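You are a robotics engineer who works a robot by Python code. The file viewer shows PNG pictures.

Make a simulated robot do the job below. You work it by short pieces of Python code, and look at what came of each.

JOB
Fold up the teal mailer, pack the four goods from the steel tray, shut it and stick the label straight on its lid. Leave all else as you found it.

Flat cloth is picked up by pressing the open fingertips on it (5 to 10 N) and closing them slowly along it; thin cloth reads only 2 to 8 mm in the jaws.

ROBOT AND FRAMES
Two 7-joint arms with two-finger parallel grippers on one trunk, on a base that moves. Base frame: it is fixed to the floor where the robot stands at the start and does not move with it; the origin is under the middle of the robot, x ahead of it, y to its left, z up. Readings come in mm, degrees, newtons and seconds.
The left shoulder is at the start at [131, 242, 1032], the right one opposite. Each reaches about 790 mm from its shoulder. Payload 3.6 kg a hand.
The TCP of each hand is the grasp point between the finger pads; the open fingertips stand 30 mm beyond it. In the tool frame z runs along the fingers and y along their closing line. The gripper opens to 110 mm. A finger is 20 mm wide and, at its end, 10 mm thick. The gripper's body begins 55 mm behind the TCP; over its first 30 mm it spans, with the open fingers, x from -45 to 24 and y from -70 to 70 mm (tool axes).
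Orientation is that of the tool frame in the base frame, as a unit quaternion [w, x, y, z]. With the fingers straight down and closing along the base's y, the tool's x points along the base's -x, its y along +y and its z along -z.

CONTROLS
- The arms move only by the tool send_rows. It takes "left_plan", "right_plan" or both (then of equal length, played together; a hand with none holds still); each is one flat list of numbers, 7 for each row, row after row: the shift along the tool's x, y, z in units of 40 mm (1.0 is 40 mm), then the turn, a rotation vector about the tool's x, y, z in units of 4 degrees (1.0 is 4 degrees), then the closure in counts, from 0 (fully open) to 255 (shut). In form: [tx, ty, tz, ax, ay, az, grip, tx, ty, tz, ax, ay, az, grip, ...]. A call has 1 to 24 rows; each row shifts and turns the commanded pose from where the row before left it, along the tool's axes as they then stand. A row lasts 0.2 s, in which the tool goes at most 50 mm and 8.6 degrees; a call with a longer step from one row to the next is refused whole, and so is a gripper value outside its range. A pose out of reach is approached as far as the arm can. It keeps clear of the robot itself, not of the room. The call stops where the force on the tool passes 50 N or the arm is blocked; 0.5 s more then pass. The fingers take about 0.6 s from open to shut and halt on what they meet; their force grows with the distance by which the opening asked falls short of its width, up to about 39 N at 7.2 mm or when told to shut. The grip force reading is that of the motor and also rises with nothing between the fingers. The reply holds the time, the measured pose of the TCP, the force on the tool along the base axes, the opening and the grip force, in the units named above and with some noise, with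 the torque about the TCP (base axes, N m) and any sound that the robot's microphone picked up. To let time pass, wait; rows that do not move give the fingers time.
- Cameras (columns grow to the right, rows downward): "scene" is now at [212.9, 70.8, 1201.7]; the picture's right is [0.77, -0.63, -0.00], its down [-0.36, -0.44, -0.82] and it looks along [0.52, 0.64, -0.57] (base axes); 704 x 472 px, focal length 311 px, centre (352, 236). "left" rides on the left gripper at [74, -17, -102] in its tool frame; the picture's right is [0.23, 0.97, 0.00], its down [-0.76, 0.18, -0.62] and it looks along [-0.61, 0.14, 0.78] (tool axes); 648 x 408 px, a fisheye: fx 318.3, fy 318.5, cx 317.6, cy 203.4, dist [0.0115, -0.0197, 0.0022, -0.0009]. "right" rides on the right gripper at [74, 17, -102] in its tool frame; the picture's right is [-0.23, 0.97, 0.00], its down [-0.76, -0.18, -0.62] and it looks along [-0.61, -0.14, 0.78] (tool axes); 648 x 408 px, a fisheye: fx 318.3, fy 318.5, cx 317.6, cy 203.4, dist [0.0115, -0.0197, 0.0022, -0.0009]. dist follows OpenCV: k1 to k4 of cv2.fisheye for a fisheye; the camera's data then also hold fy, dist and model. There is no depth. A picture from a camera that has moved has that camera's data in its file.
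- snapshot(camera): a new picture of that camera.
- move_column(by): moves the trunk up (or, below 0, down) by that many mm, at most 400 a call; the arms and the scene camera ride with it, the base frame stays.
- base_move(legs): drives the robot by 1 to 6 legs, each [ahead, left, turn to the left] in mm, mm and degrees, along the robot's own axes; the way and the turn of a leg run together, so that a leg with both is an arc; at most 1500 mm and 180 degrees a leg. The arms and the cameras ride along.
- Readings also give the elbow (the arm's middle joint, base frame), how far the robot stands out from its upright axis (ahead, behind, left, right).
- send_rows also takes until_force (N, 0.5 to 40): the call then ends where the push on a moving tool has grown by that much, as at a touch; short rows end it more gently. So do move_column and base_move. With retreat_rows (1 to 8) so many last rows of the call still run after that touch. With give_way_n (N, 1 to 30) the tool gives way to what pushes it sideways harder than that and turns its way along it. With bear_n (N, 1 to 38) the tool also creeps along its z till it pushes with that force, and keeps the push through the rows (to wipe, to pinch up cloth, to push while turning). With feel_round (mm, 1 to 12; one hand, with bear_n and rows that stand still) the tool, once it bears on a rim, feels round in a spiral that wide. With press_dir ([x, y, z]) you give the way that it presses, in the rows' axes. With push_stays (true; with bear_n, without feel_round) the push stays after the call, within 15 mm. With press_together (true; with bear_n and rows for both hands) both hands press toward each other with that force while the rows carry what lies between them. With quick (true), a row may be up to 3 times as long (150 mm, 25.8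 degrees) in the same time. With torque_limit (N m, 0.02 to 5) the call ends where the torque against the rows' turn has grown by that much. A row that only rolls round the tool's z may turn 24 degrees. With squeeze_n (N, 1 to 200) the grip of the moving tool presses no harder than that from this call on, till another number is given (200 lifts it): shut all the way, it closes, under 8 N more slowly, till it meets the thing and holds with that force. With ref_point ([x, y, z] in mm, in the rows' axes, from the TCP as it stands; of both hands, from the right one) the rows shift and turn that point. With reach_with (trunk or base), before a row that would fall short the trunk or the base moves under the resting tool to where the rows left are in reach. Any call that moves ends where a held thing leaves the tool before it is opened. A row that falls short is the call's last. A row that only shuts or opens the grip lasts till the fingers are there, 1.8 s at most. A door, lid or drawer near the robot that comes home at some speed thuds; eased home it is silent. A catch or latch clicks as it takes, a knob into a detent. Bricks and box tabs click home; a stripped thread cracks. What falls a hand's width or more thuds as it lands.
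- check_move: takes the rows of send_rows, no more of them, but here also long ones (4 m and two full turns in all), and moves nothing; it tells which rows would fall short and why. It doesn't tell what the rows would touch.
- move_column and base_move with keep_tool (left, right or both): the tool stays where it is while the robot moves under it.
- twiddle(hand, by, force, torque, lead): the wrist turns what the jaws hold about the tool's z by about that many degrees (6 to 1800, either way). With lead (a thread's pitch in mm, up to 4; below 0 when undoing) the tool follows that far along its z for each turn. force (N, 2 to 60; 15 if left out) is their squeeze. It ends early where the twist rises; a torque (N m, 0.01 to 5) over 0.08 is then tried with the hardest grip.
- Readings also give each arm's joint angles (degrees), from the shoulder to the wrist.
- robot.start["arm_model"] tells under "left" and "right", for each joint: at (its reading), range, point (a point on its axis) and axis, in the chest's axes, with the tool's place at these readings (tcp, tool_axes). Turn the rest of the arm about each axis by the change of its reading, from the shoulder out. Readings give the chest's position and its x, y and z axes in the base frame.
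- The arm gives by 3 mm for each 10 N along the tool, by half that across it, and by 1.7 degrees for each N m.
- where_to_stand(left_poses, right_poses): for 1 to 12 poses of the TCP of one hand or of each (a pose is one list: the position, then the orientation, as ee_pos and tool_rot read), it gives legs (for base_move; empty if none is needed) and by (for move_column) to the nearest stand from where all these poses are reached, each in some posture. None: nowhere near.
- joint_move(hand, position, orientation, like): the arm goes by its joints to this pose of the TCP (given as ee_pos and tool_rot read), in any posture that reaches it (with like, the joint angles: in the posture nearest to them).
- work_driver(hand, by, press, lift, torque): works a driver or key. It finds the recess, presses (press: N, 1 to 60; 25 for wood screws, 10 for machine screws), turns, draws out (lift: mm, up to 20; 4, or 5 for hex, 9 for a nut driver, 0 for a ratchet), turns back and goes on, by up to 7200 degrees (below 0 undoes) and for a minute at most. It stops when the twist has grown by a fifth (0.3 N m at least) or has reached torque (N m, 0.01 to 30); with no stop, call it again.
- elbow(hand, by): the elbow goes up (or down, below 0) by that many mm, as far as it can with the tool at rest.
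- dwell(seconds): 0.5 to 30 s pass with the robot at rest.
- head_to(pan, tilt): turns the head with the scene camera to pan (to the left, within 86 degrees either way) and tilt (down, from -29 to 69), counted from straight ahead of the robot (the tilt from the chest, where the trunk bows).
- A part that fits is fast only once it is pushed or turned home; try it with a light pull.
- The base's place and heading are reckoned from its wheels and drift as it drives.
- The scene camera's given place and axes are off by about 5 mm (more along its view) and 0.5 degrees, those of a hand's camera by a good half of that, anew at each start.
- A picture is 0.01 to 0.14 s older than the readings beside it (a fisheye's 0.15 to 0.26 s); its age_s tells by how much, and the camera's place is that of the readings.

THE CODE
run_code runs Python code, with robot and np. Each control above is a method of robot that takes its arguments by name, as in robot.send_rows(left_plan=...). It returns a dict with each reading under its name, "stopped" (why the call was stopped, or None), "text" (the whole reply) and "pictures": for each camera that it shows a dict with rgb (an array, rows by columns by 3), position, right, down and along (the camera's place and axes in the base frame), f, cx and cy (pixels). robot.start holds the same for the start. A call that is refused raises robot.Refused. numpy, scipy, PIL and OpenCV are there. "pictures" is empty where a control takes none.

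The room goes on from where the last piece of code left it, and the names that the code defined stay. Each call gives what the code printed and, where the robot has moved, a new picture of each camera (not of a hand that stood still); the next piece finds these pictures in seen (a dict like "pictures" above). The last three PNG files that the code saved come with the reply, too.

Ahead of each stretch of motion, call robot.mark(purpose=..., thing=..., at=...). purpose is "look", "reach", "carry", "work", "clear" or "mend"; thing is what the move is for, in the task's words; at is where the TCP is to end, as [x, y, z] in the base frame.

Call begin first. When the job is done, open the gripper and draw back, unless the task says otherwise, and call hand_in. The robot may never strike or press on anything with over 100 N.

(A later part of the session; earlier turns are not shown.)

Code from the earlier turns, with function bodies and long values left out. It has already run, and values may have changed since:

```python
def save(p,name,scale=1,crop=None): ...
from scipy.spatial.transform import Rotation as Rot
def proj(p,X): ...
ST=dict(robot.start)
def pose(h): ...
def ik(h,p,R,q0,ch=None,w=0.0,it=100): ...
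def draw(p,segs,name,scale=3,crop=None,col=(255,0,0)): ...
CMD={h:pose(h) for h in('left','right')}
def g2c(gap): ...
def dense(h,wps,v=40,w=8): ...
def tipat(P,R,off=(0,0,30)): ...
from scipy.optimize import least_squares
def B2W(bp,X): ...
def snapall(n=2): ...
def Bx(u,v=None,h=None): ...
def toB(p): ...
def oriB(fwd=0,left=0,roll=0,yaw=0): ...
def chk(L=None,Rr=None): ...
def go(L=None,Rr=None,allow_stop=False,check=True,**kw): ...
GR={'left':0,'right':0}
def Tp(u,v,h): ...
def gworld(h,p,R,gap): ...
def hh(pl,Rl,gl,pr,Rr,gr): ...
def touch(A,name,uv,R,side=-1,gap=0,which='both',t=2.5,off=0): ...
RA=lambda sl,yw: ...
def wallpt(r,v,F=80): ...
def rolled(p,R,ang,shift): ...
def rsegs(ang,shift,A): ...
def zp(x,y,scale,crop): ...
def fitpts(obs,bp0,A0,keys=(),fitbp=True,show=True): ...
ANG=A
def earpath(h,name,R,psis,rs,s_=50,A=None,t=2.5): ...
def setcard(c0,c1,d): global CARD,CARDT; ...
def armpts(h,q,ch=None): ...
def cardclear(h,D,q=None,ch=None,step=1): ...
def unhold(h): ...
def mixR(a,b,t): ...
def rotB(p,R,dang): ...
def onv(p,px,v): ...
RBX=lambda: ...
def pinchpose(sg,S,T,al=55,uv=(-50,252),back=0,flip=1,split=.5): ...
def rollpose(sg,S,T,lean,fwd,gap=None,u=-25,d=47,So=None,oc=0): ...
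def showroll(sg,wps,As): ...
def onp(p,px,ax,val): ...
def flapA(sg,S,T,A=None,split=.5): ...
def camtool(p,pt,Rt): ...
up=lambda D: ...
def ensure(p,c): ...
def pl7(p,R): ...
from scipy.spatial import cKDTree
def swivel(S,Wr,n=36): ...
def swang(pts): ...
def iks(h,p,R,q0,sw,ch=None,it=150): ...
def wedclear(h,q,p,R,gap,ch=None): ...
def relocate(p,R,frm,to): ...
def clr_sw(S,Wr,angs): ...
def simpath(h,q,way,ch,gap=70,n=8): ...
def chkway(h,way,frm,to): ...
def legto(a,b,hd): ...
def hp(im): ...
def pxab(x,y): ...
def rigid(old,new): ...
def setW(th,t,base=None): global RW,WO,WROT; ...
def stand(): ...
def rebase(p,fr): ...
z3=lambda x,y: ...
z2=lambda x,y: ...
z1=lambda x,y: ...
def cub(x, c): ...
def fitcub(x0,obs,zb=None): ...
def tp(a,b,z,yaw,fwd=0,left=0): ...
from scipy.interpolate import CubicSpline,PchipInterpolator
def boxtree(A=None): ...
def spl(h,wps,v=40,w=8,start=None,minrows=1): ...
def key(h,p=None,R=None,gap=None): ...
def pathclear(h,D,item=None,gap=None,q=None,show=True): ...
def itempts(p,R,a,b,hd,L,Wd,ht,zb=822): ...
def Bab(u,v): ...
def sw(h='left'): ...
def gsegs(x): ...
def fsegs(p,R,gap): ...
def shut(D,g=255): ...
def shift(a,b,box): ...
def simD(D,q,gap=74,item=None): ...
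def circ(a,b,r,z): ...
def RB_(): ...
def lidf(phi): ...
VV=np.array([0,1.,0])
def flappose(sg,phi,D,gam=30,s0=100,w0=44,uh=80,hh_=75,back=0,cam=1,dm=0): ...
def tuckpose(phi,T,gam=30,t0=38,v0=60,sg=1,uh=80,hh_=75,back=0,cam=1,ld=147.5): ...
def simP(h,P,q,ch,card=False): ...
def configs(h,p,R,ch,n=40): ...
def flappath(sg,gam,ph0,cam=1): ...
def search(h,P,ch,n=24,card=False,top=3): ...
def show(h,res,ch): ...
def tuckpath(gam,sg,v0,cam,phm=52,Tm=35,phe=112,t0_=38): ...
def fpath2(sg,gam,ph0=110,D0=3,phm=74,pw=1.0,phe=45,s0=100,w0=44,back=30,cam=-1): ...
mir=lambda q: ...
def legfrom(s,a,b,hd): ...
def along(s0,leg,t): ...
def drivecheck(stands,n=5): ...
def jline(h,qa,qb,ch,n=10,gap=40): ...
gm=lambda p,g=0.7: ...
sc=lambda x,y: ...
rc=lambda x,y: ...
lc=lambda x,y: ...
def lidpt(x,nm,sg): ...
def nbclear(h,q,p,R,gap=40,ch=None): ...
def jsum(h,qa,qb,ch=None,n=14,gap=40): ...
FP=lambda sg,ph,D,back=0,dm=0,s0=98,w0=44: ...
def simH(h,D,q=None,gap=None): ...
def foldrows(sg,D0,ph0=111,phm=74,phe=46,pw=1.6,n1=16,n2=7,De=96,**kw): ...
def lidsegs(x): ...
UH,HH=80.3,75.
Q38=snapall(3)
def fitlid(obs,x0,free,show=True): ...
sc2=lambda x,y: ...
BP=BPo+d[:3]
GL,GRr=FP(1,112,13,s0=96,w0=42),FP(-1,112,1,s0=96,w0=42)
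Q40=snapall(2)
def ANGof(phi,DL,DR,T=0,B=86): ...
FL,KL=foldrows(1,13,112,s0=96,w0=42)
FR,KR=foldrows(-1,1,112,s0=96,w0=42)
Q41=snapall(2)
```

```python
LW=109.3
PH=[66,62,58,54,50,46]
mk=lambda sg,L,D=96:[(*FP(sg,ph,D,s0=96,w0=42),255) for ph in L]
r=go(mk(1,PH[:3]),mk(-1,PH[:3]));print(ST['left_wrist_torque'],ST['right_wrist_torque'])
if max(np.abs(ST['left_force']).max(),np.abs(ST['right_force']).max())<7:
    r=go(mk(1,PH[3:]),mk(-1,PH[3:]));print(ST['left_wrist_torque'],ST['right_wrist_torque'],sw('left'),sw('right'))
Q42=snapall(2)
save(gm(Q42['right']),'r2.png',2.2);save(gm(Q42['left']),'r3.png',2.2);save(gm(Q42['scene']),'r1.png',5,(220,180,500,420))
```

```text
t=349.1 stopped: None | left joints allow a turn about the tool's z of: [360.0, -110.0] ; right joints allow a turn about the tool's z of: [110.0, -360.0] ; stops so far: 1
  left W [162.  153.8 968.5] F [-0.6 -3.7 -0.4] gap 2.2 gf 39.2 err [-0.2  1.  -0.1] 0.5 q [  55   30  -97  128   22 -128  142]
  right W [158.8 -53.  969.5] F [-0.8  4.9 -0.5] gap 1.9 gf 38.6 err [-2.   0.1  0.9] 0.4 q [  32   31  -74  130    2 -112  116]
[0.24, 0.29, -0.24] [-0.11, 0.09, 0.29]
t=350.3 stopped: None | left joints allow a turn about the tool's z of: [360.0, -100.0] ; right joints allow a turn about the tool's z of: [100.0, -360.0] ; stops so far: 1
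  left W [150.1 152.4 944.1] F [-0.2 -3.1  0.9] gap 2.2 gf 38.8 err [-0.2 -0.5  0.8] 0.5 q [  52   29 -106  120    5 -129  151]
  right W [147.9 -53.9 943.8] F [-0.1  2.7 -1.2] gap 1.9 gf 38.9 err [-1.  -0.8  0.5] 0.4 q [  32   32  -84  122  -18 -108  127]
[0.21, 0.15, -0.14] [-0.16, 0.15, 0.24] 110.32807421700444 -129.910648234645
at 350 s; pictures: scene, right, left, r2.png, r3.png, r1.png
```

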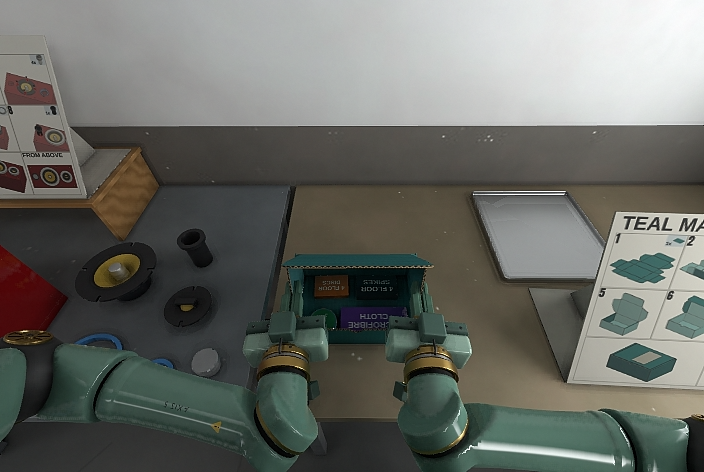

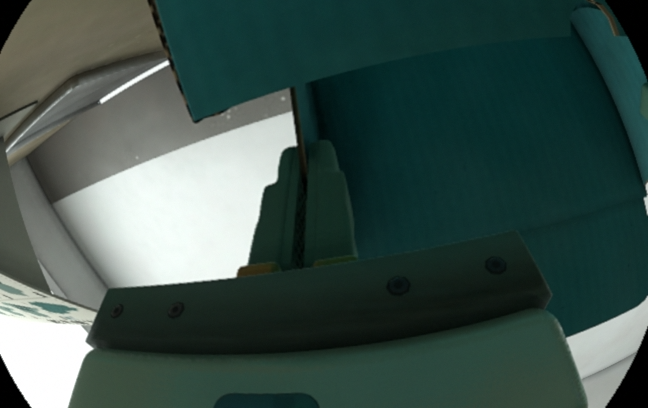

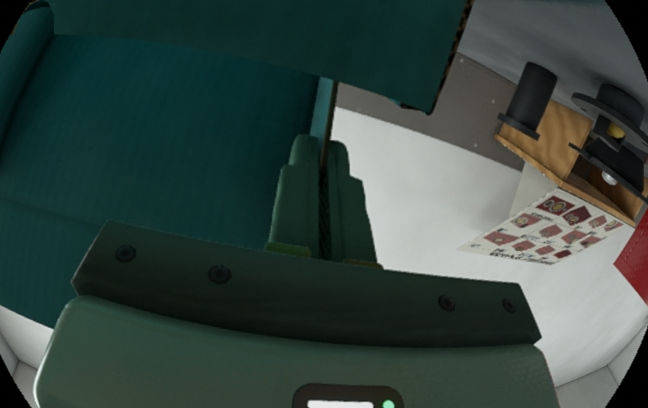

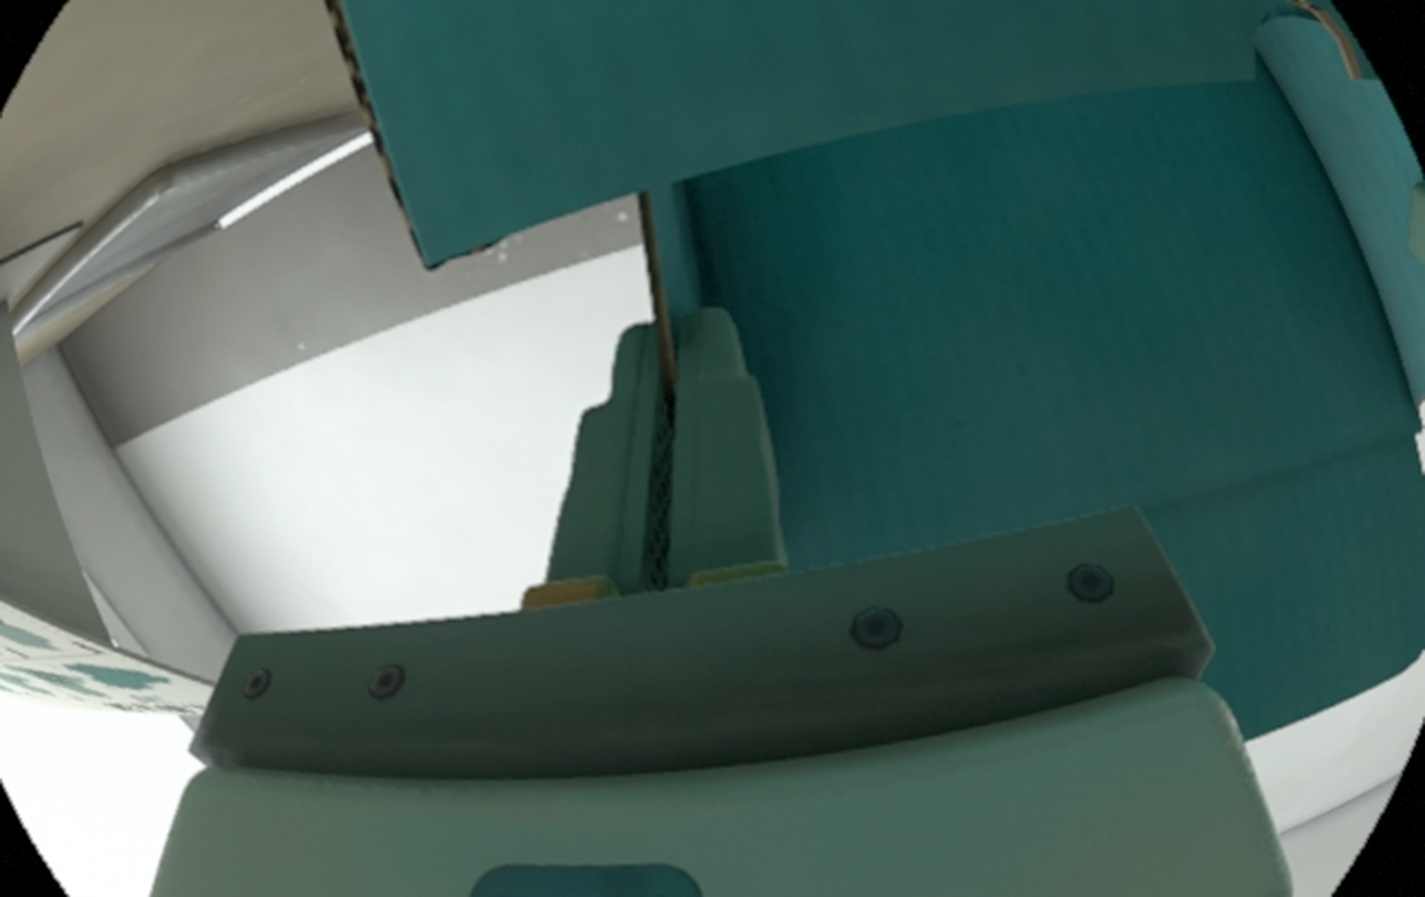

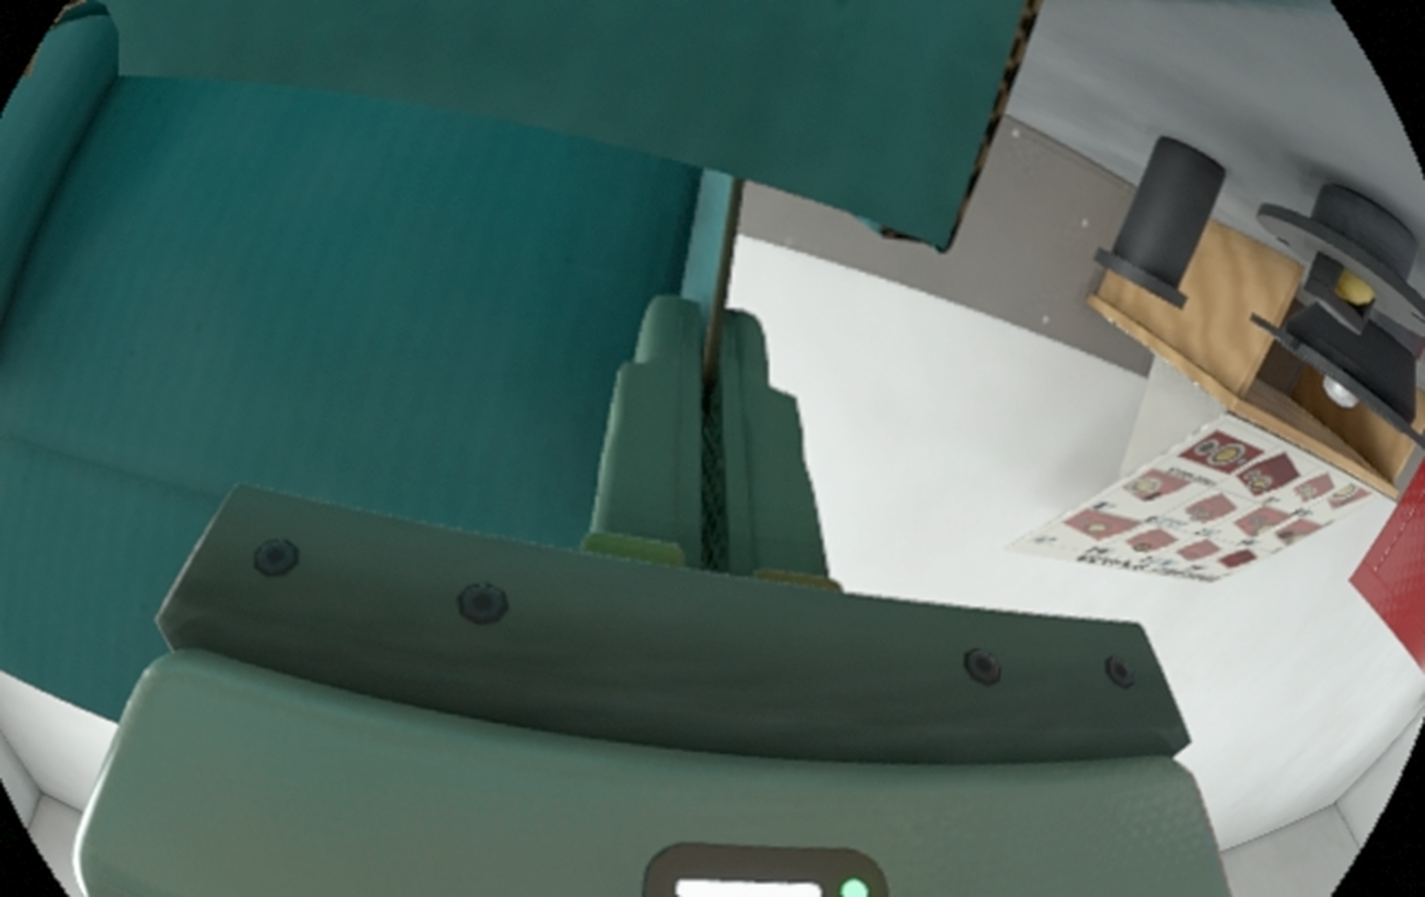

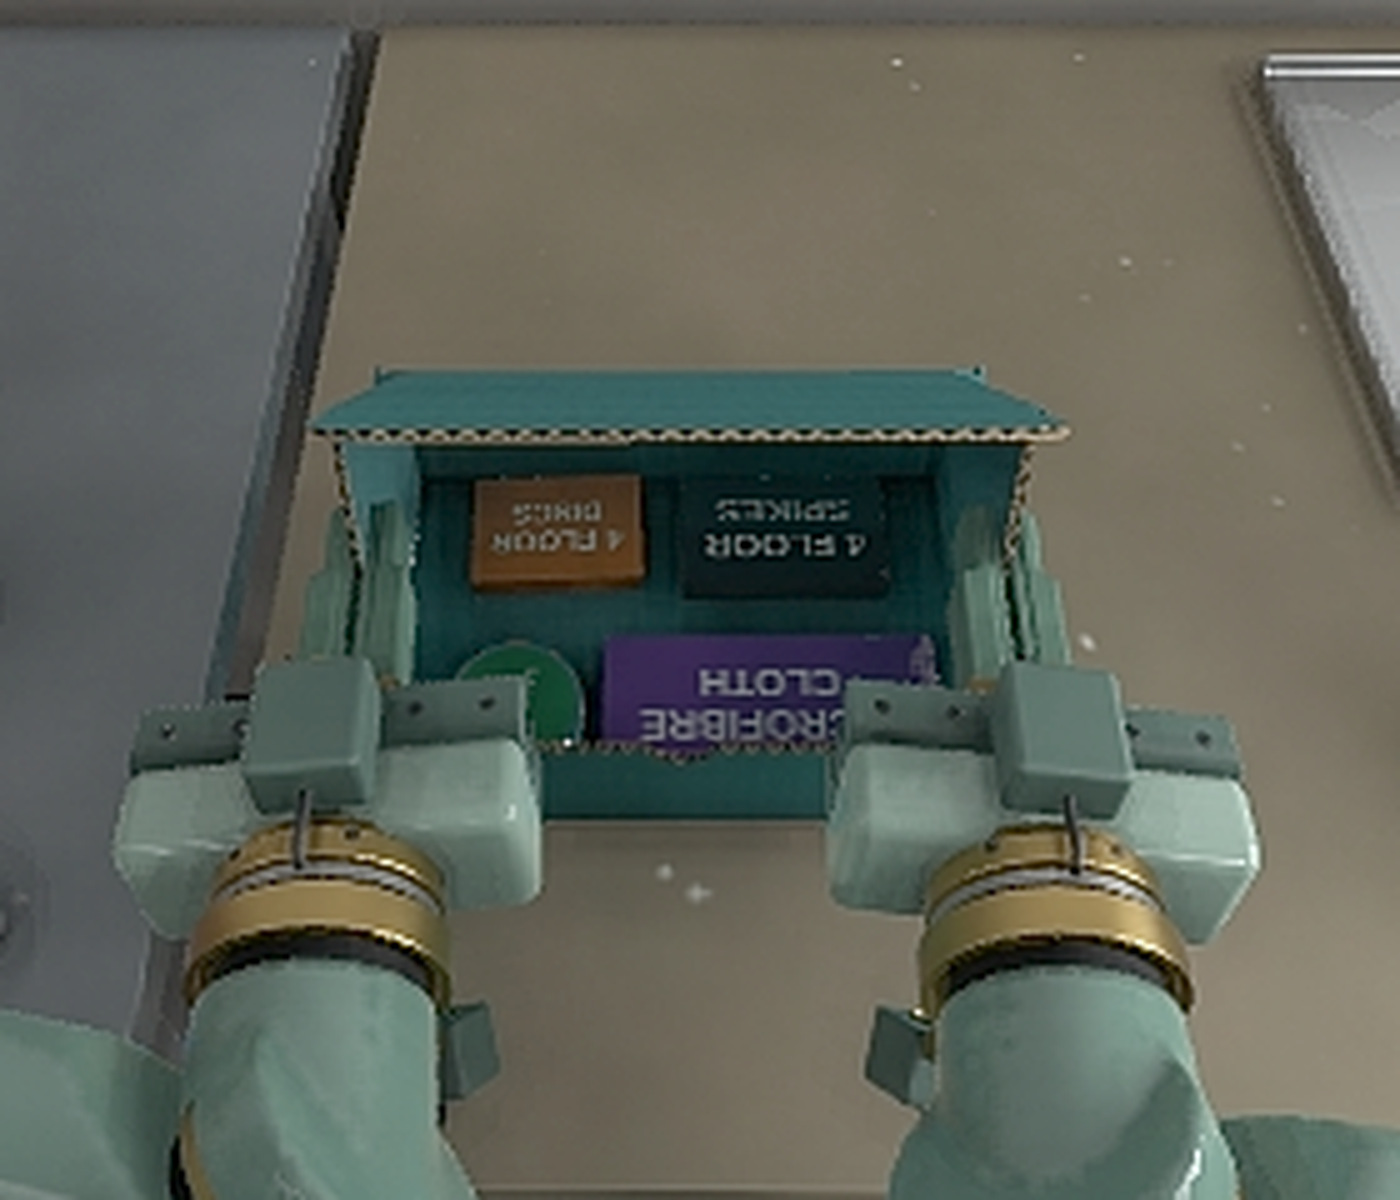

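```python
def lid2(phi,T,D=94,uh=None,hh_=None,uf=-80,ld=148,tk=68,bp=None):
    uh=UH if uh is None else uh;hh_=HH if hh_ is None else hh_;bp=BP if bp is None else bp
    s,n=lidf(phi);t=s*np.cos(np.radians(T))+n*np.sin(np.radians(T));H0=np.array([uh,0,hh_]);S=[];X=lambda x:B2W(bp,x)[0]
    def poly(C,cl=True):
        C=[X(c) for c in C];S.extend(zip(C[:-1],C[1:]))
        if cl:S.append((C[-1],C[0]))
    poly([H0+VV*109,H0-VV*109,H0-VV*109+s*ld,H0+VV*109+s*ld]);c=H0+s*ld
    poly([c+VV*105,c+VV*105+t*(tk-18),c+VV*100+t*(tk-5),c+VV*87+t*tk,c-VV*87+t*tk,c-VV*100+t*(tk-5),c-VV*105+t*(tk-18),c-VV*105],False)
    for sg in(1,-1):
        w=sg*VV*np.cos(np.radians(D))+n*np.sin(np.radians(D));poly([H0+sg*VV*109+s*a+w*b for a,b in((2,0),(8,18),(28,42),(65,65),(118,65),(141,0))],False)
    poly([np.array([uf,118,75]),np.array([uf,-118,75]),np.array([-77.5,-118,-2.5]),np.array([-77.5,118,-2.5])])
    return S
SS=lid2(46,0)
draw(Q42['scene'],SS,'r1.png',5,(250,230,470,370));draw(dict(Q42['right'],rgb=gm(Q42['right'],.6)),SS,'r2.png',2.2);draw(dict(Q42['left'],rgb=gm(Q42['left'],.6)),SS,'r3.png',2.2)
```

```text
at 350 s; pictures: r1.png, r2.png, r3.png
```

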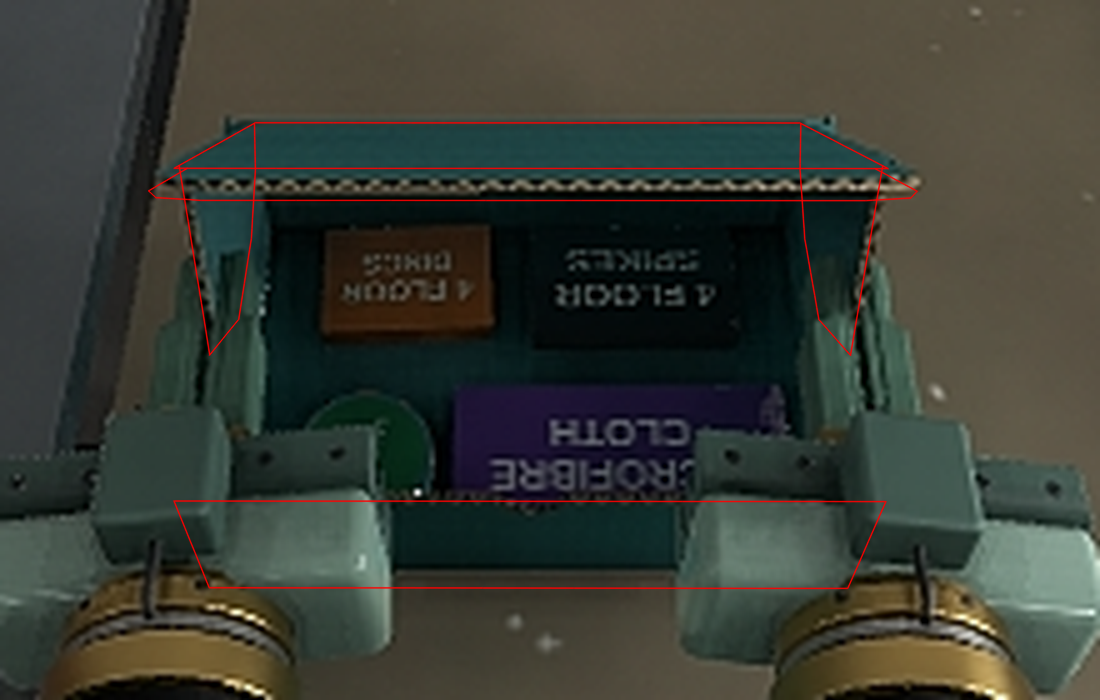

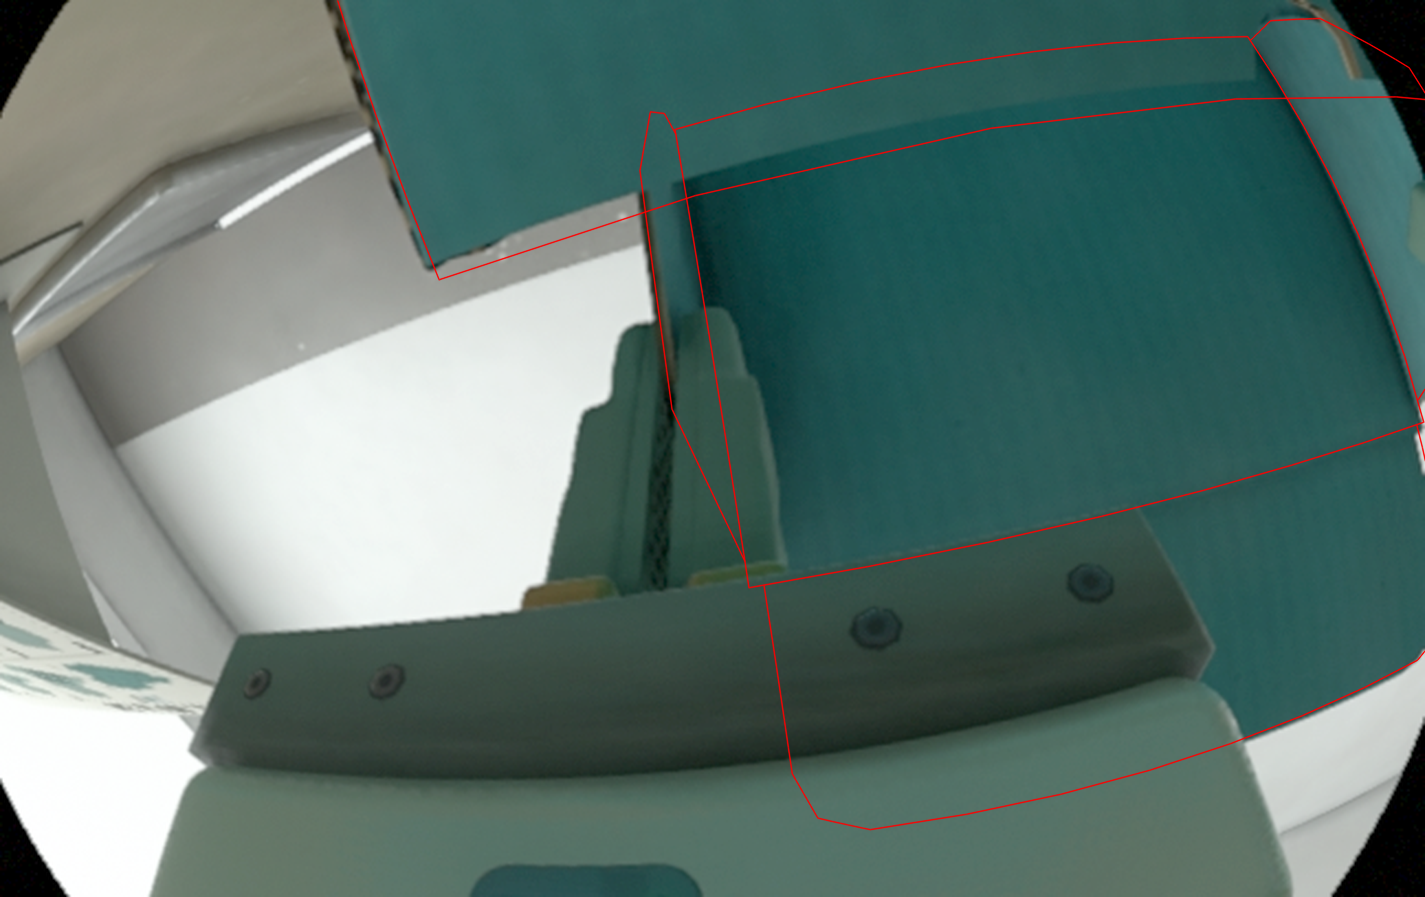

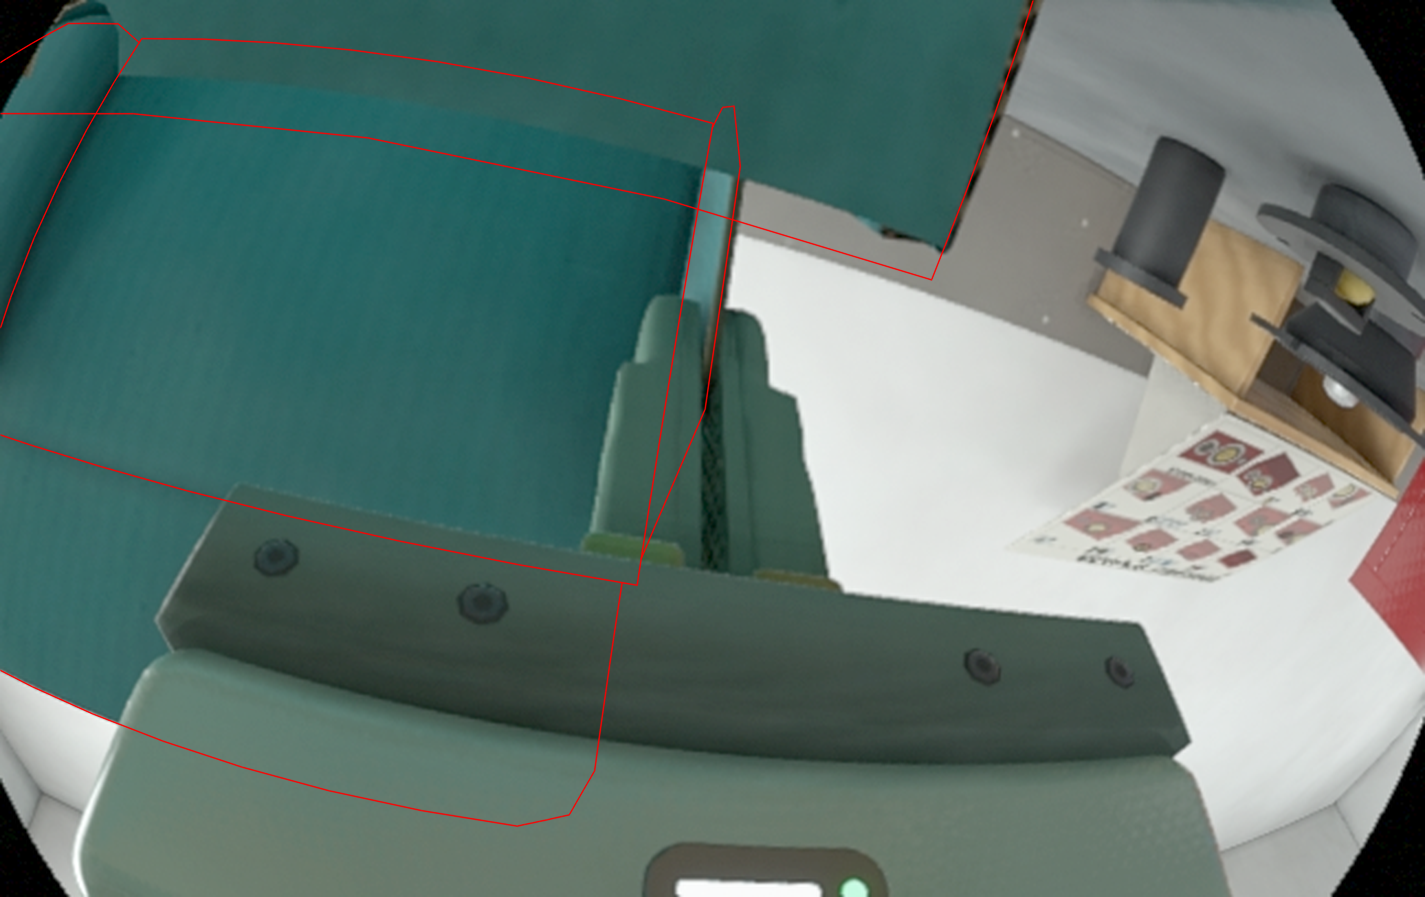

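```python
def f(x):
    c=lambda v:Bx(x[0]+v*x[3]/100,v+x[2],x[1])
    return np.r_[proj(Q42['right'],c(-118.5))[0]-zp(430,268,2.2,(0,0)),proj(Q42['left'],c(118.5))[0]-zp(945,252,2.2,(0,0)),3*(proj(Q42['scene'],c(30))[0][1]-zp(0,496,5,(250,230))[1]),x[3]]
S=least_squares(f,[-80,75,0,0]);print('front wall top u,h,v0,skew',S.x.round(1),S.fun.round(1))
print('front bottom',onp(Q42['scene'],zp(530,571,5,(250,230)),2,-3))
LD_=148.;TH=1.3
def vpose(phi,T,lean,t,gap,v=0,uh=None,hh_=None,off=0):
    """right hand, closing along the box's depth; the front finger's end touches the tuck's outer face with its inner corner at t"""
    uh=UH if uh is None else uh;hh_=HH if hh_ is None else hh_
    s,n=lidf(phi);a=np.radians(T);td=s*np.cos(a)+n*np.sin(a);nn=s*np.sin(a)-n*np.cos(a)
    l=np.radians(lean);z=np.array([np.sin(l),0,-np.cos(l)]);fw=np.array([-np.cos(l),0,-np.sin(l)])   # fw: toward the front finger
    tipp=np.array([[0,0]]+[[6+4*np.cos(b),-4+4*np.sin(b)] for b in np.linspace(0,np.pi/2,6)]);P=tipp[:,:1]*fw+tipp[:,1:]*z
    c=np.array([uh,v,hh_])+s*LD_+td*t+nn*(TH+off-min(0,(P@nn).min()))
    rear=c-fw*gap;cl=-(rear-[uh,v,hh_])@n-TH;sr=(rear-[uh,v,hh_])@s
    R=oriB(fwd=lean,roll=-90);return tipat(Bx(c-fw*gap/2),R),R,cl,sr,c
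def tuckt(T,lean=0,phi=46): # rolling: the outer corner stays near t=60, later the inner corner near 52
    return np.interp(T,[0,25,46,110],[55,53.5,52.5,52.5])
for T in(0,20,46,70,85,92,96,104):
    p,R,cl,sr,c=vpose(46,T,0,tuckt(T),70);print(T,c.round(1),'rear finger above lid %.1f at s %.0f'%(cl,sr),hh(*CMD['left'],2,p,R,70))
```

```text
front wall top u,h,v0,skew [-79.2  72.4   2.1   3.2] [ 0.3 -1.9 -1.6  1.7  1.8  3.2]
front bottom [-71.   -0.9  -3. ]
0 [-55.8   0.  225.7] rear finger above lid 55.9 at s 154 (np.float64(84.9), 'body', 'f-')
20 [-69.    0.  208.9] rear finger above lid 34.7 at s 151 (np.float64(67.5), 'body', 'f-')
46 [-75.    0.  182.8] rear finger above lid 12.2 at s 137 (np.float64(47.7), 'body', 'f-')
70 [-71.    0.  161.3] rear finger above lid 0.2 at s 119 (np.float64(40.1), 'body', 'f-')
85 [-64.1   0.  149.4] rear finger above lid -3.1 at s 105 (np.float64(42.2), 'body', 'f-')
92 [-59.9   0.  144.6] rear finger above lid -3.5 at s 99 (np.float64(43.6), 'body', 'f-')
96 [-57.3   0.  142.1] rear finger above lid -3.3 at s 95 (np.float64(44.0), 'body', 'f-')
104 [-51.4   0.  137.6] rear finger above lid -2.2 at s 88 (np.float64(46.1), 'body', 'f-')
at 350 s; pictures: none, as the robot has not moved
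```

```python
def cloud(phi,T,D=94):
    s,n=lidf(phi);t=s*np.cos(np.radians(T))+n*np.sin(np.radians(T));H0=np.array([UH,0,HH]);g=lambda a,b,st=4:np.arange(a,b+.1,st)
    L=[H0+s*a+VV*v for a in g(0,148) for v in g(-108,108)];Tk=[H0+s*148+t*a+VV*v for a in g(0,68) for v in g(-104,104)]
    Fl=[H0+sg*VV*108+s*a+n*b for sg in(1,-1) for a in g(0,140) for b in g(0,64) if b<=(141-a)*2.8 and b<=np.interp(a,[2,8,28,65],[0,18,42,65])]
    Wl=[[-79,v,h] for v in g(-120,120) for h in g(0,73)]+[[u,sg*v,h] for sg in(1,-1) for v in(112,120) for u in g(-72,80) for h in g(0,76)]
    return {k:cKDTree(B2W(BP,np.array(v))) for k,v in(('lid',L),('tuck',Tk),('flap',Fl),('wall',Wl))}
def trace(h,D,C,other=None,q=None,og=2):
    q=np.array(ST[h+'_joint angles'],float) if q is None else q
    for p,R,g in D:
        gp=110*(1-g/255);G=gworld(h,p,R,gp);q,e=ik(h,p,R,q)
        db=min((C[c].query(v)[0].min(),k,c) for k,v in G.items() for c in C);o=''
        if other is not None: o='hh %s'%(hh(*other,og,p,R,gp) if h=='right' else hh(p,R,gp,*other,og),)
        print(toB(p+R[:,2]*30).round().astype(int),'box %.0f %s/%s'%db,o.replace('np.float64',''),'low %.0f'%min(v[:,2].min() for v in G.values()),q.round().astype(int),'e%.0f'%e if e>1 else '')
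    return q
def smooth(h,wps,v=40,w=8,start=None,minrows=1):
    """wps: (p,R,gap); smooth path through them"""
    p0,R0=CMD[h] if start is None else start[:2];g0=110*(1-GR[h]/255) if start is None else start[2];K=[(p0,R0,g0)]+list(wps)
    from scipy.spatial.transform import RotationSpline
    d=[max(np.linalg.norm(b[0]-a[0])/v,np.degrees(Rot.from_matrix(a[1].T@b[1]).magnitude())/w)+1e-2 for a,b in zip(K[:-1],K[1:])];s=np.r_[0,np.cumsum(d)]
    fp=PchipInterpolator(s,np.array([np.r_[k[0],k[2]] for k in K]),axis=0)
    def fr(t):
        i=min(np.searchsorted(s,t,'right')-1,len(K)-2);return mixR(K[i][1],K[i+1][1],(t-s[i])/(s[i+1]-s[i]))
    ss=np.linspace(0,s[-1],300);PS=[(fp(t)[:3],fr(t)) for t in ss]
    dd=np.r_[0,np.cumsum([max(np.linalg.norm(b[0]-a[0])/v,np.degrees(Rot.from_matrix(a[1].T@b[1]).magnitude())/w) for a,b in zip(PS[:-1],PS[1:])])]
    n=max(minrows,int(np.ceil(dd[-1]-1e-6)));return [(fp(t)[:3],fr(t),g2c(fp(t)[3])) for t in np.interp(np.linspace(0,dd[-1],n+1)[1:],dd,ss)]
def TB(u,v,h,gap,**kw): R=oriB(**kw);return tipat(Bx(u,v,h),R),R,gap
VT=15
C0=cloud(46,0);p1,R1=FP(-1,46,96,s0=96,w0=42,back=48);pA,RA,_,_,_=vpose(46,0,0,55,70,VT,off=10)
wps=[(p1,R1,22),TB(-112,-98,175,30,fwd=62,roll=-5),TB(-105,-55,255,50,fwd=28,roll=-40),(pA+[0,0,14],mixR(RA,oriB(fwd=28,roll=-40),.1),70),(pA,RA,70)]
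DR_=smooth('right',wps,start=(*CMD['right'],22));q=trace('right',DR_,C0,CMD['left'])
```

```text
[ -56 -102  120] box 12 f-/flap hh ((79.6), 'body', 'body') low 862 [  27   32  -86  125  -21 -113  127] 
[ -85 -101  133] box 42 f-/flap hh ((83.3), 'body', 'body') low 891 [  24   32  -84  134  -15 -118  122] 
[-105 -100  159] box 64 f+/tuck hh ((94.6), 'body', 'body') low 937 [  20   30  -78  142   -4 -125  114] e15
[-112  -97  179] box 54 f+/tuck hh ((98.7), 'wrist', 'cam') low 977 [  16   23  -69  142    8 -133  108] e53
[-113  -94  198] box 40 f+/tuck hh ((89.9), 'wrist', 'cam') low 1009 [  11   12  -60  142   15 -143  105] e62
[-113  -88  216] box 30 f+/tuck hh ((92.1), 'wrist', 'cam') low 1026 [   8   -3  -53  142   20 -153  102] e58
[-112  -81  232] box 30 f+/tuck hh ((105.8), 'wrist', 'cam') low 1042 [   7  -18  -48  142   21 -161  100] e43
[-110  -72  245] box 35 f+/tuck hh ((125.1), 'wrist', 'cam') low 1055 [   6  -21  -43  142   17 -162   95] e63
[-107  -63  253] box 39 f+/tuck hh ((127.6), 'body', 'f+') low 1063 [   8  -21  -38  142   12 -162   92] e104
[-104  -54  255] box 37 f+/tuck hh ((126.1), 'body', 'f+') low 1065 [  11  -21  -34  141    8 -162   92] e142
[-94 -43 254] box 31 f+/tuck hh ((123.2), 'body', 'f+') low 1065 [  15  -21  -30  135    5 -162   99] e170
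[-76 -30 253] box 30 f-/tuck hh ((120.7), 'body', 'f-') low 1065 [  21  -21  -24  129    3 -162  106] e204
[-55 -16 252] box 18 f-/tuck hh ((112.2), 'body', 'f-') low 1065 [  29  -21  -16  123    0 -162  113] e246
[-35  -2 251] box 13 f-/tuck hh ((104.9), 'body', 'f-') low 1066 [  37  -21   -9  117   -3 -162  121] e292
[-19   8 249] box 14 f-/tuck hh ((101.3), 'body', 'f-') low 1067 [  43  -21   -2  114   -8 -162  128] e337
[-12  14 247] box 18 f-/tuck hh ((100.5), 'body', 'f-') low 1068 [  48  -21    3  113  -13 -162  135] e376
[-14  15 233] box 10 f-/tuck hh ((88.2), 'body', 'f-') low 1057 [  48  -21    6  114  -15 -162  141] e396
at 350 s; pictures: none, as the robot has not moved
```

```python
p1,R1=FP(-1,46,96,s0=96,w0=42,back=42)
wps=[(p1,R1,22),TB(-58,-135,130,26,fwd=70,roll=-3),TB(-15,-165,170,36,fwd=42,roll=-18),TB(10,-150,235,55,fwd=14,roll=-50),TB(-6,-70,255,70,fwd=2,roll=-78),(pA+[0,0,10],RA,70),(pA,RA,70)]
DR_=smooth('right',wps,start=(*CMD['right'],22));q=trace('right',DR_,C0,CMD['left']);print(chk(None,DR_));simH('right',DR_)
TS=[0,10,20,30,40,50,60,70,80,90]
def lean_for(phi,T,t,gap,cl=2,**kw):
    L=np.arange(0,50,.25);c=np.array([vpose(phi,T,l,t,gap,**kw)[2] for l in L]);return L[np.argmax(c>=cl)]
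for T in TS:
    l=lean_for(46,T,tuckt(T),70);p,R,cl,sr,c=vpose(46,T,l,tuckt(T),70,VT);print(T,l,end=' ');q=trace('right',[(p,R,g2c(70))],cloud(46,T),CMD['left'],q)
for ph,T in((42,93),(38,96),(34,100),(30,103),(26,103),(22,103)):
    l=lean_for(ph,T,52,70,0);p,R,cl,sr,c=vpose(ph,T,l,52,70,VT);print(ph,T,l,round(sr),c.round(),end=' ');q=trace('right',[(p,R,g2c(70))],{'wall':C0['wall']},None,q)
```

```text
[ -54 -102  119] box 10 f-/flap hh ((79.3), 'body', 'body') low 862 [  27   32  -86  125  -21 -113  127] 
[ -58 -118  125] box 14 f+/flap hh ((100.6), 'body', 'body') low 884 [  28   37  -83  133  -13 -112  123] 
[ -58 -138  132] box 18 f+/flap hh ((124.6), 'body', 'body') low 909 [  29   42  -78  140   -1 -111  119] 
[ -50 -150  140] box 22 f+/flap hh ((136.1), 'body', 'body') low 936 [  28   42  -70  142   13 -114  118] e8
[ -37 -159  150] box 18 body/tuck hh ((148.6), 'body', 'body') low 962 [  29   41  -60  142   30 -118  118] e15
[ -23 -164  161] box 9 body/tuck hh ((151.1), 'body', 'cam') low 973 [  31   38  -50  142   47 -124  119] e5
[ -14 -165  171] box 5 body/tuck hh ((152.0), 'body', 'cam') low 983 [  33   34  -42  140   64 -135  124] 
[  -7 -164  184] box 23 body/tuck hh ((152.8), 'body', 'cam') low 995 [  37   28  -38  137   81 -151  137] 
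[   0 -163  197] box 41 f+/flap hh ((162.0), 'body', 'cam') low 1009 [  45   29  -40  132  101 -162  158] 
[   6 -160  210] box 53 f+/lid hh ((176.9), 'body', 'cam') low 1023 [  56   32  -45  128  113 -160  168] 
[  10 -156  222] box 64 f+/lid hh ((194.4), 'body', 'cam') low 1036 [  67   35  -53  123  116 -148  170] 
[  11 -152  232] box 69 f-/tuck hh ((211.6), 'body', 'cam') low 1047 [  77   37  -62  118  119 -137  170] 
[   9 -145  239] box 63 f-/tuck hh ((221.9), 'body', 'cam') low 1055 [  90   39  -75  115  121 -123  170] 
[   5 -130  246] box 48 f-/tuck hh ((213.5), 'body', 'f-') low 1064 [ 107   37  -94  112  123 -106  170] 
[   0 -107  252] box 32 f-/tuck hh ((192.3), 'body', 'f-') low 1071 [ 120   30 -109  108  129  -92  170] 
[ -4 -80 255] box 29 f-/tuck hh ((167.6), 'body', 'f-') low 1076 [ 128   22 -118  104  137  -82  170] 
[ -8 -46 254] box 27 f-/tuck hh ((139.2), 'body', 'f-') low 1077 [ 133   13 -125  100  144  -75  170] 
[-12  -8 251] box 23 f-/tuck hh ((113.2), 'body', 'f-') low 1074 [ 135    4 -129   95  152  -70  170] 
[-14  15 233] box 10 f-/tuck hh ((88.2), 'body', 'f-') low 1057 [ 136   -3 -133   92  157  -65  170] 
check: right hand would fall short: row 5 (row 5: joint 4 at its end (1 is at the shoulder); short by 11.0 mm and 4.0 degrees; another posture of the arm reaches the last pose; with reach_with the robot looks for a place from which the rows are in reach)
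False
right box 32 card 104 nb 318 [ 136   -3 -133   92  157  -65  170] sw -33 mg 2 dq 20 e 15 n 19
0 0.0 [-21  15 226] box 1 f-/tuck hh ((79.4), 'body', 'f-') low 1050 [ 136   -4 -134   93  156  -62  170] 
10 0.0 [-28  15 218] box 1 f-/tuck hh ((70.1), 'body', 'f-') low 1042 [ 137   -4 -135   95  156  -60  170] 
20 0.0 [-34  15 209] box 1 f-/tuck hh ((60.5), 'body', 'f-') low 1033 [ 137   -5 -136   97  155  -57  170] 
30 0.0 [-38  15 199] box 1 f-/tuck hh ((50.9), 'body', 'f-') low 1023 [ 136   -6 -136   98  154  -55  170] 
40 0.0 [-40  15 189] box 1 f-/tuck hh ((41.9), 'body', 'f-') low 1013 [ 136   -7 -137   98  153  -53  170] 
50 0.0 [-40  15 179] box 1 f-/tuck hh ((34.3), 'body', 'f-') low 1003 [ 135   -7 -138   98  152  -52  170] 
60 0.0 [-39  15 170] box 1 f-/tuck hh ((28.9), 'body', 'f-') low 994 [ 133   -8 -139   98  151  -51  170] 
70 2.25 [-36  15 163] box 1 f-/tuck hh ((26.5), 'body', 'f-') low 985 [ 134  -10 -141   99  149  -46  170] 
80 5.5 [-32  15 157] box 1 f-/tuck hh ((27.8), 'body', 'f-') low 976 [ 137  -13 -143  101  148  -40  170] 
90 7.0 [-26  15 150] box 1 f-/tuck hh ((29.5), 'body', 'f-') low 969 [ 137  -15 -145  100  147  -37  170] 
42 93 7.75 101 [-63.  15. 134.] [-29  15 139] box 61 f-/wall  low 957 [ 136  -17 -145  101  145  -34  170] e15
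38 96 11.5 98 [-65.  15. 123.] [-31  15 130] box 49 f-/wall  low 945 [ 140  -21 -145  104  143  -25  170] e43
34 100 15.0 94 [-65.  15. 111.] [-31  15 120] box 36 f-/wall  low 932 [ 143  -21 -145  107  142  -16  170] e70
30 103 18.5 91 [-64.  15. 100.] [-31  15 111] box 25 f-/wall  low 920 [ 147  -21 -145  110  143   -8  170] e106
26 103 22.5 91 [-66.  15.  90.] [-33  15 103] box 14 f-/wall  low 910 [ 152  -21 -145  113  153    1  163] e145
22 103 26.5 91 [-66.  15.  79.] [-35  15  95] box 5 f-/wall  low 899 [ 156  -21 -145  117  162   10  149] e173
at 350 s; pictures: scene
```

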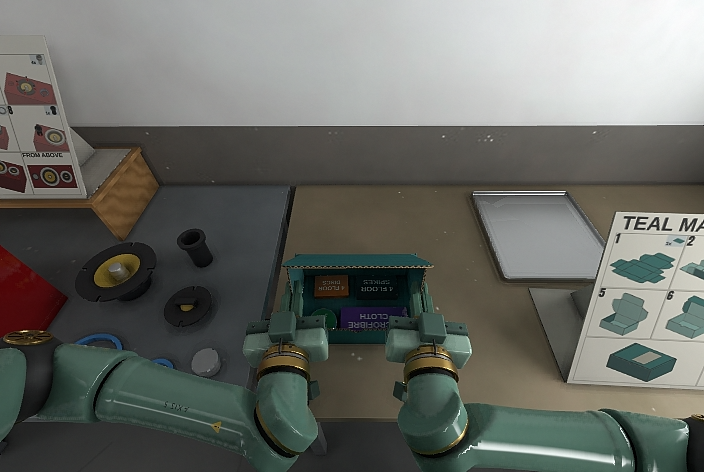

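```python
_vp=vpose
def vpose(phi,T,lean,t,gap,v=0,uh=None,hh_=None,off=0):
    p,R,cl,sr,c=_vp(phi,T,lean,t,gap,v,uh,hh_,off);return p,oriB(fwd=lean,roll=90),cl,sr,c
pA,RA,_,_,_=vpose(46,0,0,55,70,VT,off=10)
wps=[(p1,R1,22),TB(-52,-145,122,26,fwd=75,roll=4,yaw=-6),TB(2,-182,142,34,fwd=55,roll=18,yaw=-6),TB(22,-165,208,50,fwd=24,roll=48),TB(0,-80,256,70,fwd=4,roll=80),(pA+[0,0,10],RA,70),(pA,RA,70)]
DR_=smooth('right',wps,start=(*CMD['right'],22),v=44,w=8.3);q=trace('right',DR_,C0,CMD['left']);print(chk(None,DR_));simH('right',DR_)
for T in TS[::2]+[90]:
    l=lean_for(46,T,tuckt(T),70);p,R,cl,sr,c=vpose(46,T,l,tuckt(T),70,VT);print(T,l,end=' ');q=trace('right',[(p,R,g2c(70))],cloud(46,T),CMD['left'],q)
for ph,T in((38,96),(30,103),(22,103)):
    l=lean_for(ph,T,52,70,0);p,R,cl,sr,c=vpose(ph,T,l,52,70,VT);print(ph,T,l,round(sr),c.round(),end=' ');q=trace('right',[(p,R,g2c(70))],{'wall':C0['wall']},None,q)
```

```text
[ -58 -102  121] box 14 f-/flap hh ((79.7), 'body', 'body') low 864 [  27   32  -86  126  -21 -114  127] 
[ -54 -137  122] box 9 f+/flap hh ((113.3), 'body', 'body') low 876 [  28   38  -83  132  -13 -115  121] 
[ -42 -159  125] box 26 f+/flap hh ((136.7), 'body', 'body') low 893 [  30   42  -79  136   -1 -113  114] 
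[ -20 -174  131] box 33 f+/flap hh ((154.8), 'body', 'body') low 917 [  35   45  -73  138   14 -112  106] 
[   0 -182  140] box 23 body/tuck hh ((168.7), 'body', 'body') low 944 [  40   46  -68  137   30 -113   99] 
[   8 -180  150] box 14 body/tuck hh ((176.5), 'body', 'body') low 958 [  44   46  -65  137   43 -114   92] 
[  14 -178  161] box 15 body/tuck hh ((182.6), 'body', 'body') low 969 [  49   46  -63  136   55 -115   85] 
[  19 -175  173] box 22 body/tuck hh ((189.0), 'body', 'body') low 981 [  55   46  -61  133   67 -117   78] 
[  23 -172  186] box 30 body/tuck hh ((195.8), 'body', 'body') low 994 [  60   44  -60  130   80 -120   73] 
[  23 -168  198] box 40 body/tuck hh ((202.6), 'body', 'body') low 1007 [  65   43  -60  127   91 -124   69] 
[  22 -164  209] box 42 f+/lid hh ((208.0), 'body', 'f+') low 1020 [  71   41  -61  123  102 -128   66] 
[  18 -155  222] box 41 f+/lid hh ((202.9), 'body', 'f+') low 1034 [  74   39  -62  120  110 -130   61] 
[  14 -138  236] box 37 f+/tuck hh ((191.1), 'body', 'f+') low 1050 [  79   36  -63  116  119 -133   57] 
[   9 -117  248] box 33 f+/tuck hh ((177.8), 'body', 'f+') low 1064 [  83   32  -65  111  127 -135   54] 
[  3 -92 255] box 33 f+/tuck hh ((163.1), 'body', 'f+') low 1074 [  87   27  -68  106  133 -138   51] 
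[ -3 -57 255] box 30 f+/tuck hh ((140.3), 'body', 'f+') low 1077 [  88   21  -69  101  136 -139   48] 
[ -9 -14 252] box 25 f+/tuck hh ((114.3), 'body', 'f+') low 1074 [  88   13  -70   96  135 -139   47] 
[-14  15 233] box 10 f+/tuck hh ((88.2), 'body', 'f+') low 1057 [  85    8  -70   92  133 -139   44] 
True
right box 34 card 120 nb 318 [  85    8  -70   92  133 -139   44] sw -111 mg 6 dq 16 e 0 n 18
0 0.0 [-21  15 226] box 1 f+/tuck hh ((79.4), 'body', 'f+') low 1050 [  84    8  -70   93  132 -139   45] 
20 0.0 [-34  15 209] box 1 f+/tuck hh ((60.5), 'body', 'f+') low 1033 [  82    9  -71   97  130 -138   46] 
40 0.0 [-40  15 189] box 1 f+/tuck hh ((41.9), 'body', 'f+') low 1013 [  78    9  -71   98  126 -137   46] 
60 0.0 [-39  15 170] box 1 f+/tuck hh ((28.9), 'body', 'f+') low 994 [  75    9  -71   98  123 -137   44] 
80 5.5 [-32  15 157] box 1 f+/tuck hh ((27.8), 'body', 'f+') low 976 [  72    9  -71  101  114 -137   44] 
90 7.0 [-26  15 150] box 1 f+/tuck hh ((29.5), 'body', 'f+') low 969 [  70    9  -70  100  111 -137   43] 
38 96 11.5 98 [-65.  15. 123.] [-31  15 130] box 49 f+/wall  low 945 [  66   10  -71  104  102 -136   43] 
30 103 18.5 91 [-64.  15. 100.] [-31  15 111] box 25 f+/wall  low 920 [  61   10  -73  108   90 -135   43] 
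22 103 26.5 91 [-66.  15.  79.] [-35  15  95] box 5 f+/wall  low 899 [  57   11  -77  112   77 -134   43]
at 350 s; pictures: scene
```

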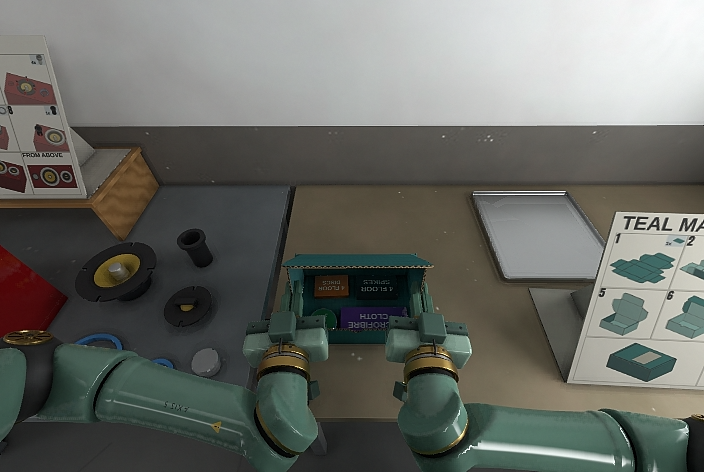

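```python
p1,R1=FP(-1,46,96,s0=96,w0=42,back=50)
robot.mark(purpose='clear',thing="mailer's right dust flap",at=[float(a) for a in p1])
p,R=CMD['right'];r=go(None,[(p,R,g2c(22))],quiet=True)
r=go(None,dense('right',[(p1,R1,None,2)]));print(ST['left_wrist_torque'])
Q43=snapall(2);save(gm(Q43['scene']),'r1.png',5,(250,230,470,370))
```

```text
t=351.8 stopped: None | right joints allow a turn about the tool's z of: [80.0, -350.0] ; stops so far: 1
  left W [149.8 154.4 942.6] F [-0.8 -0.3  0.3] gap 2.2 gf 39.1 err [-0.5  1.5 -0.7] 0.8 q [  52   29 -106  120    5 -129  150]
  right W [100.3 -52.5 951.1] F [-0.4 -0.1 -0.2] gap 22.1 gf 0.0 err [ 0.8 -3.   0.7] 0.2 q [  26   32  -86  127  -22 -115  127]
[0.17, 0.19, -0.02]
at 352 s; pictures: scene, right, r1.png
```

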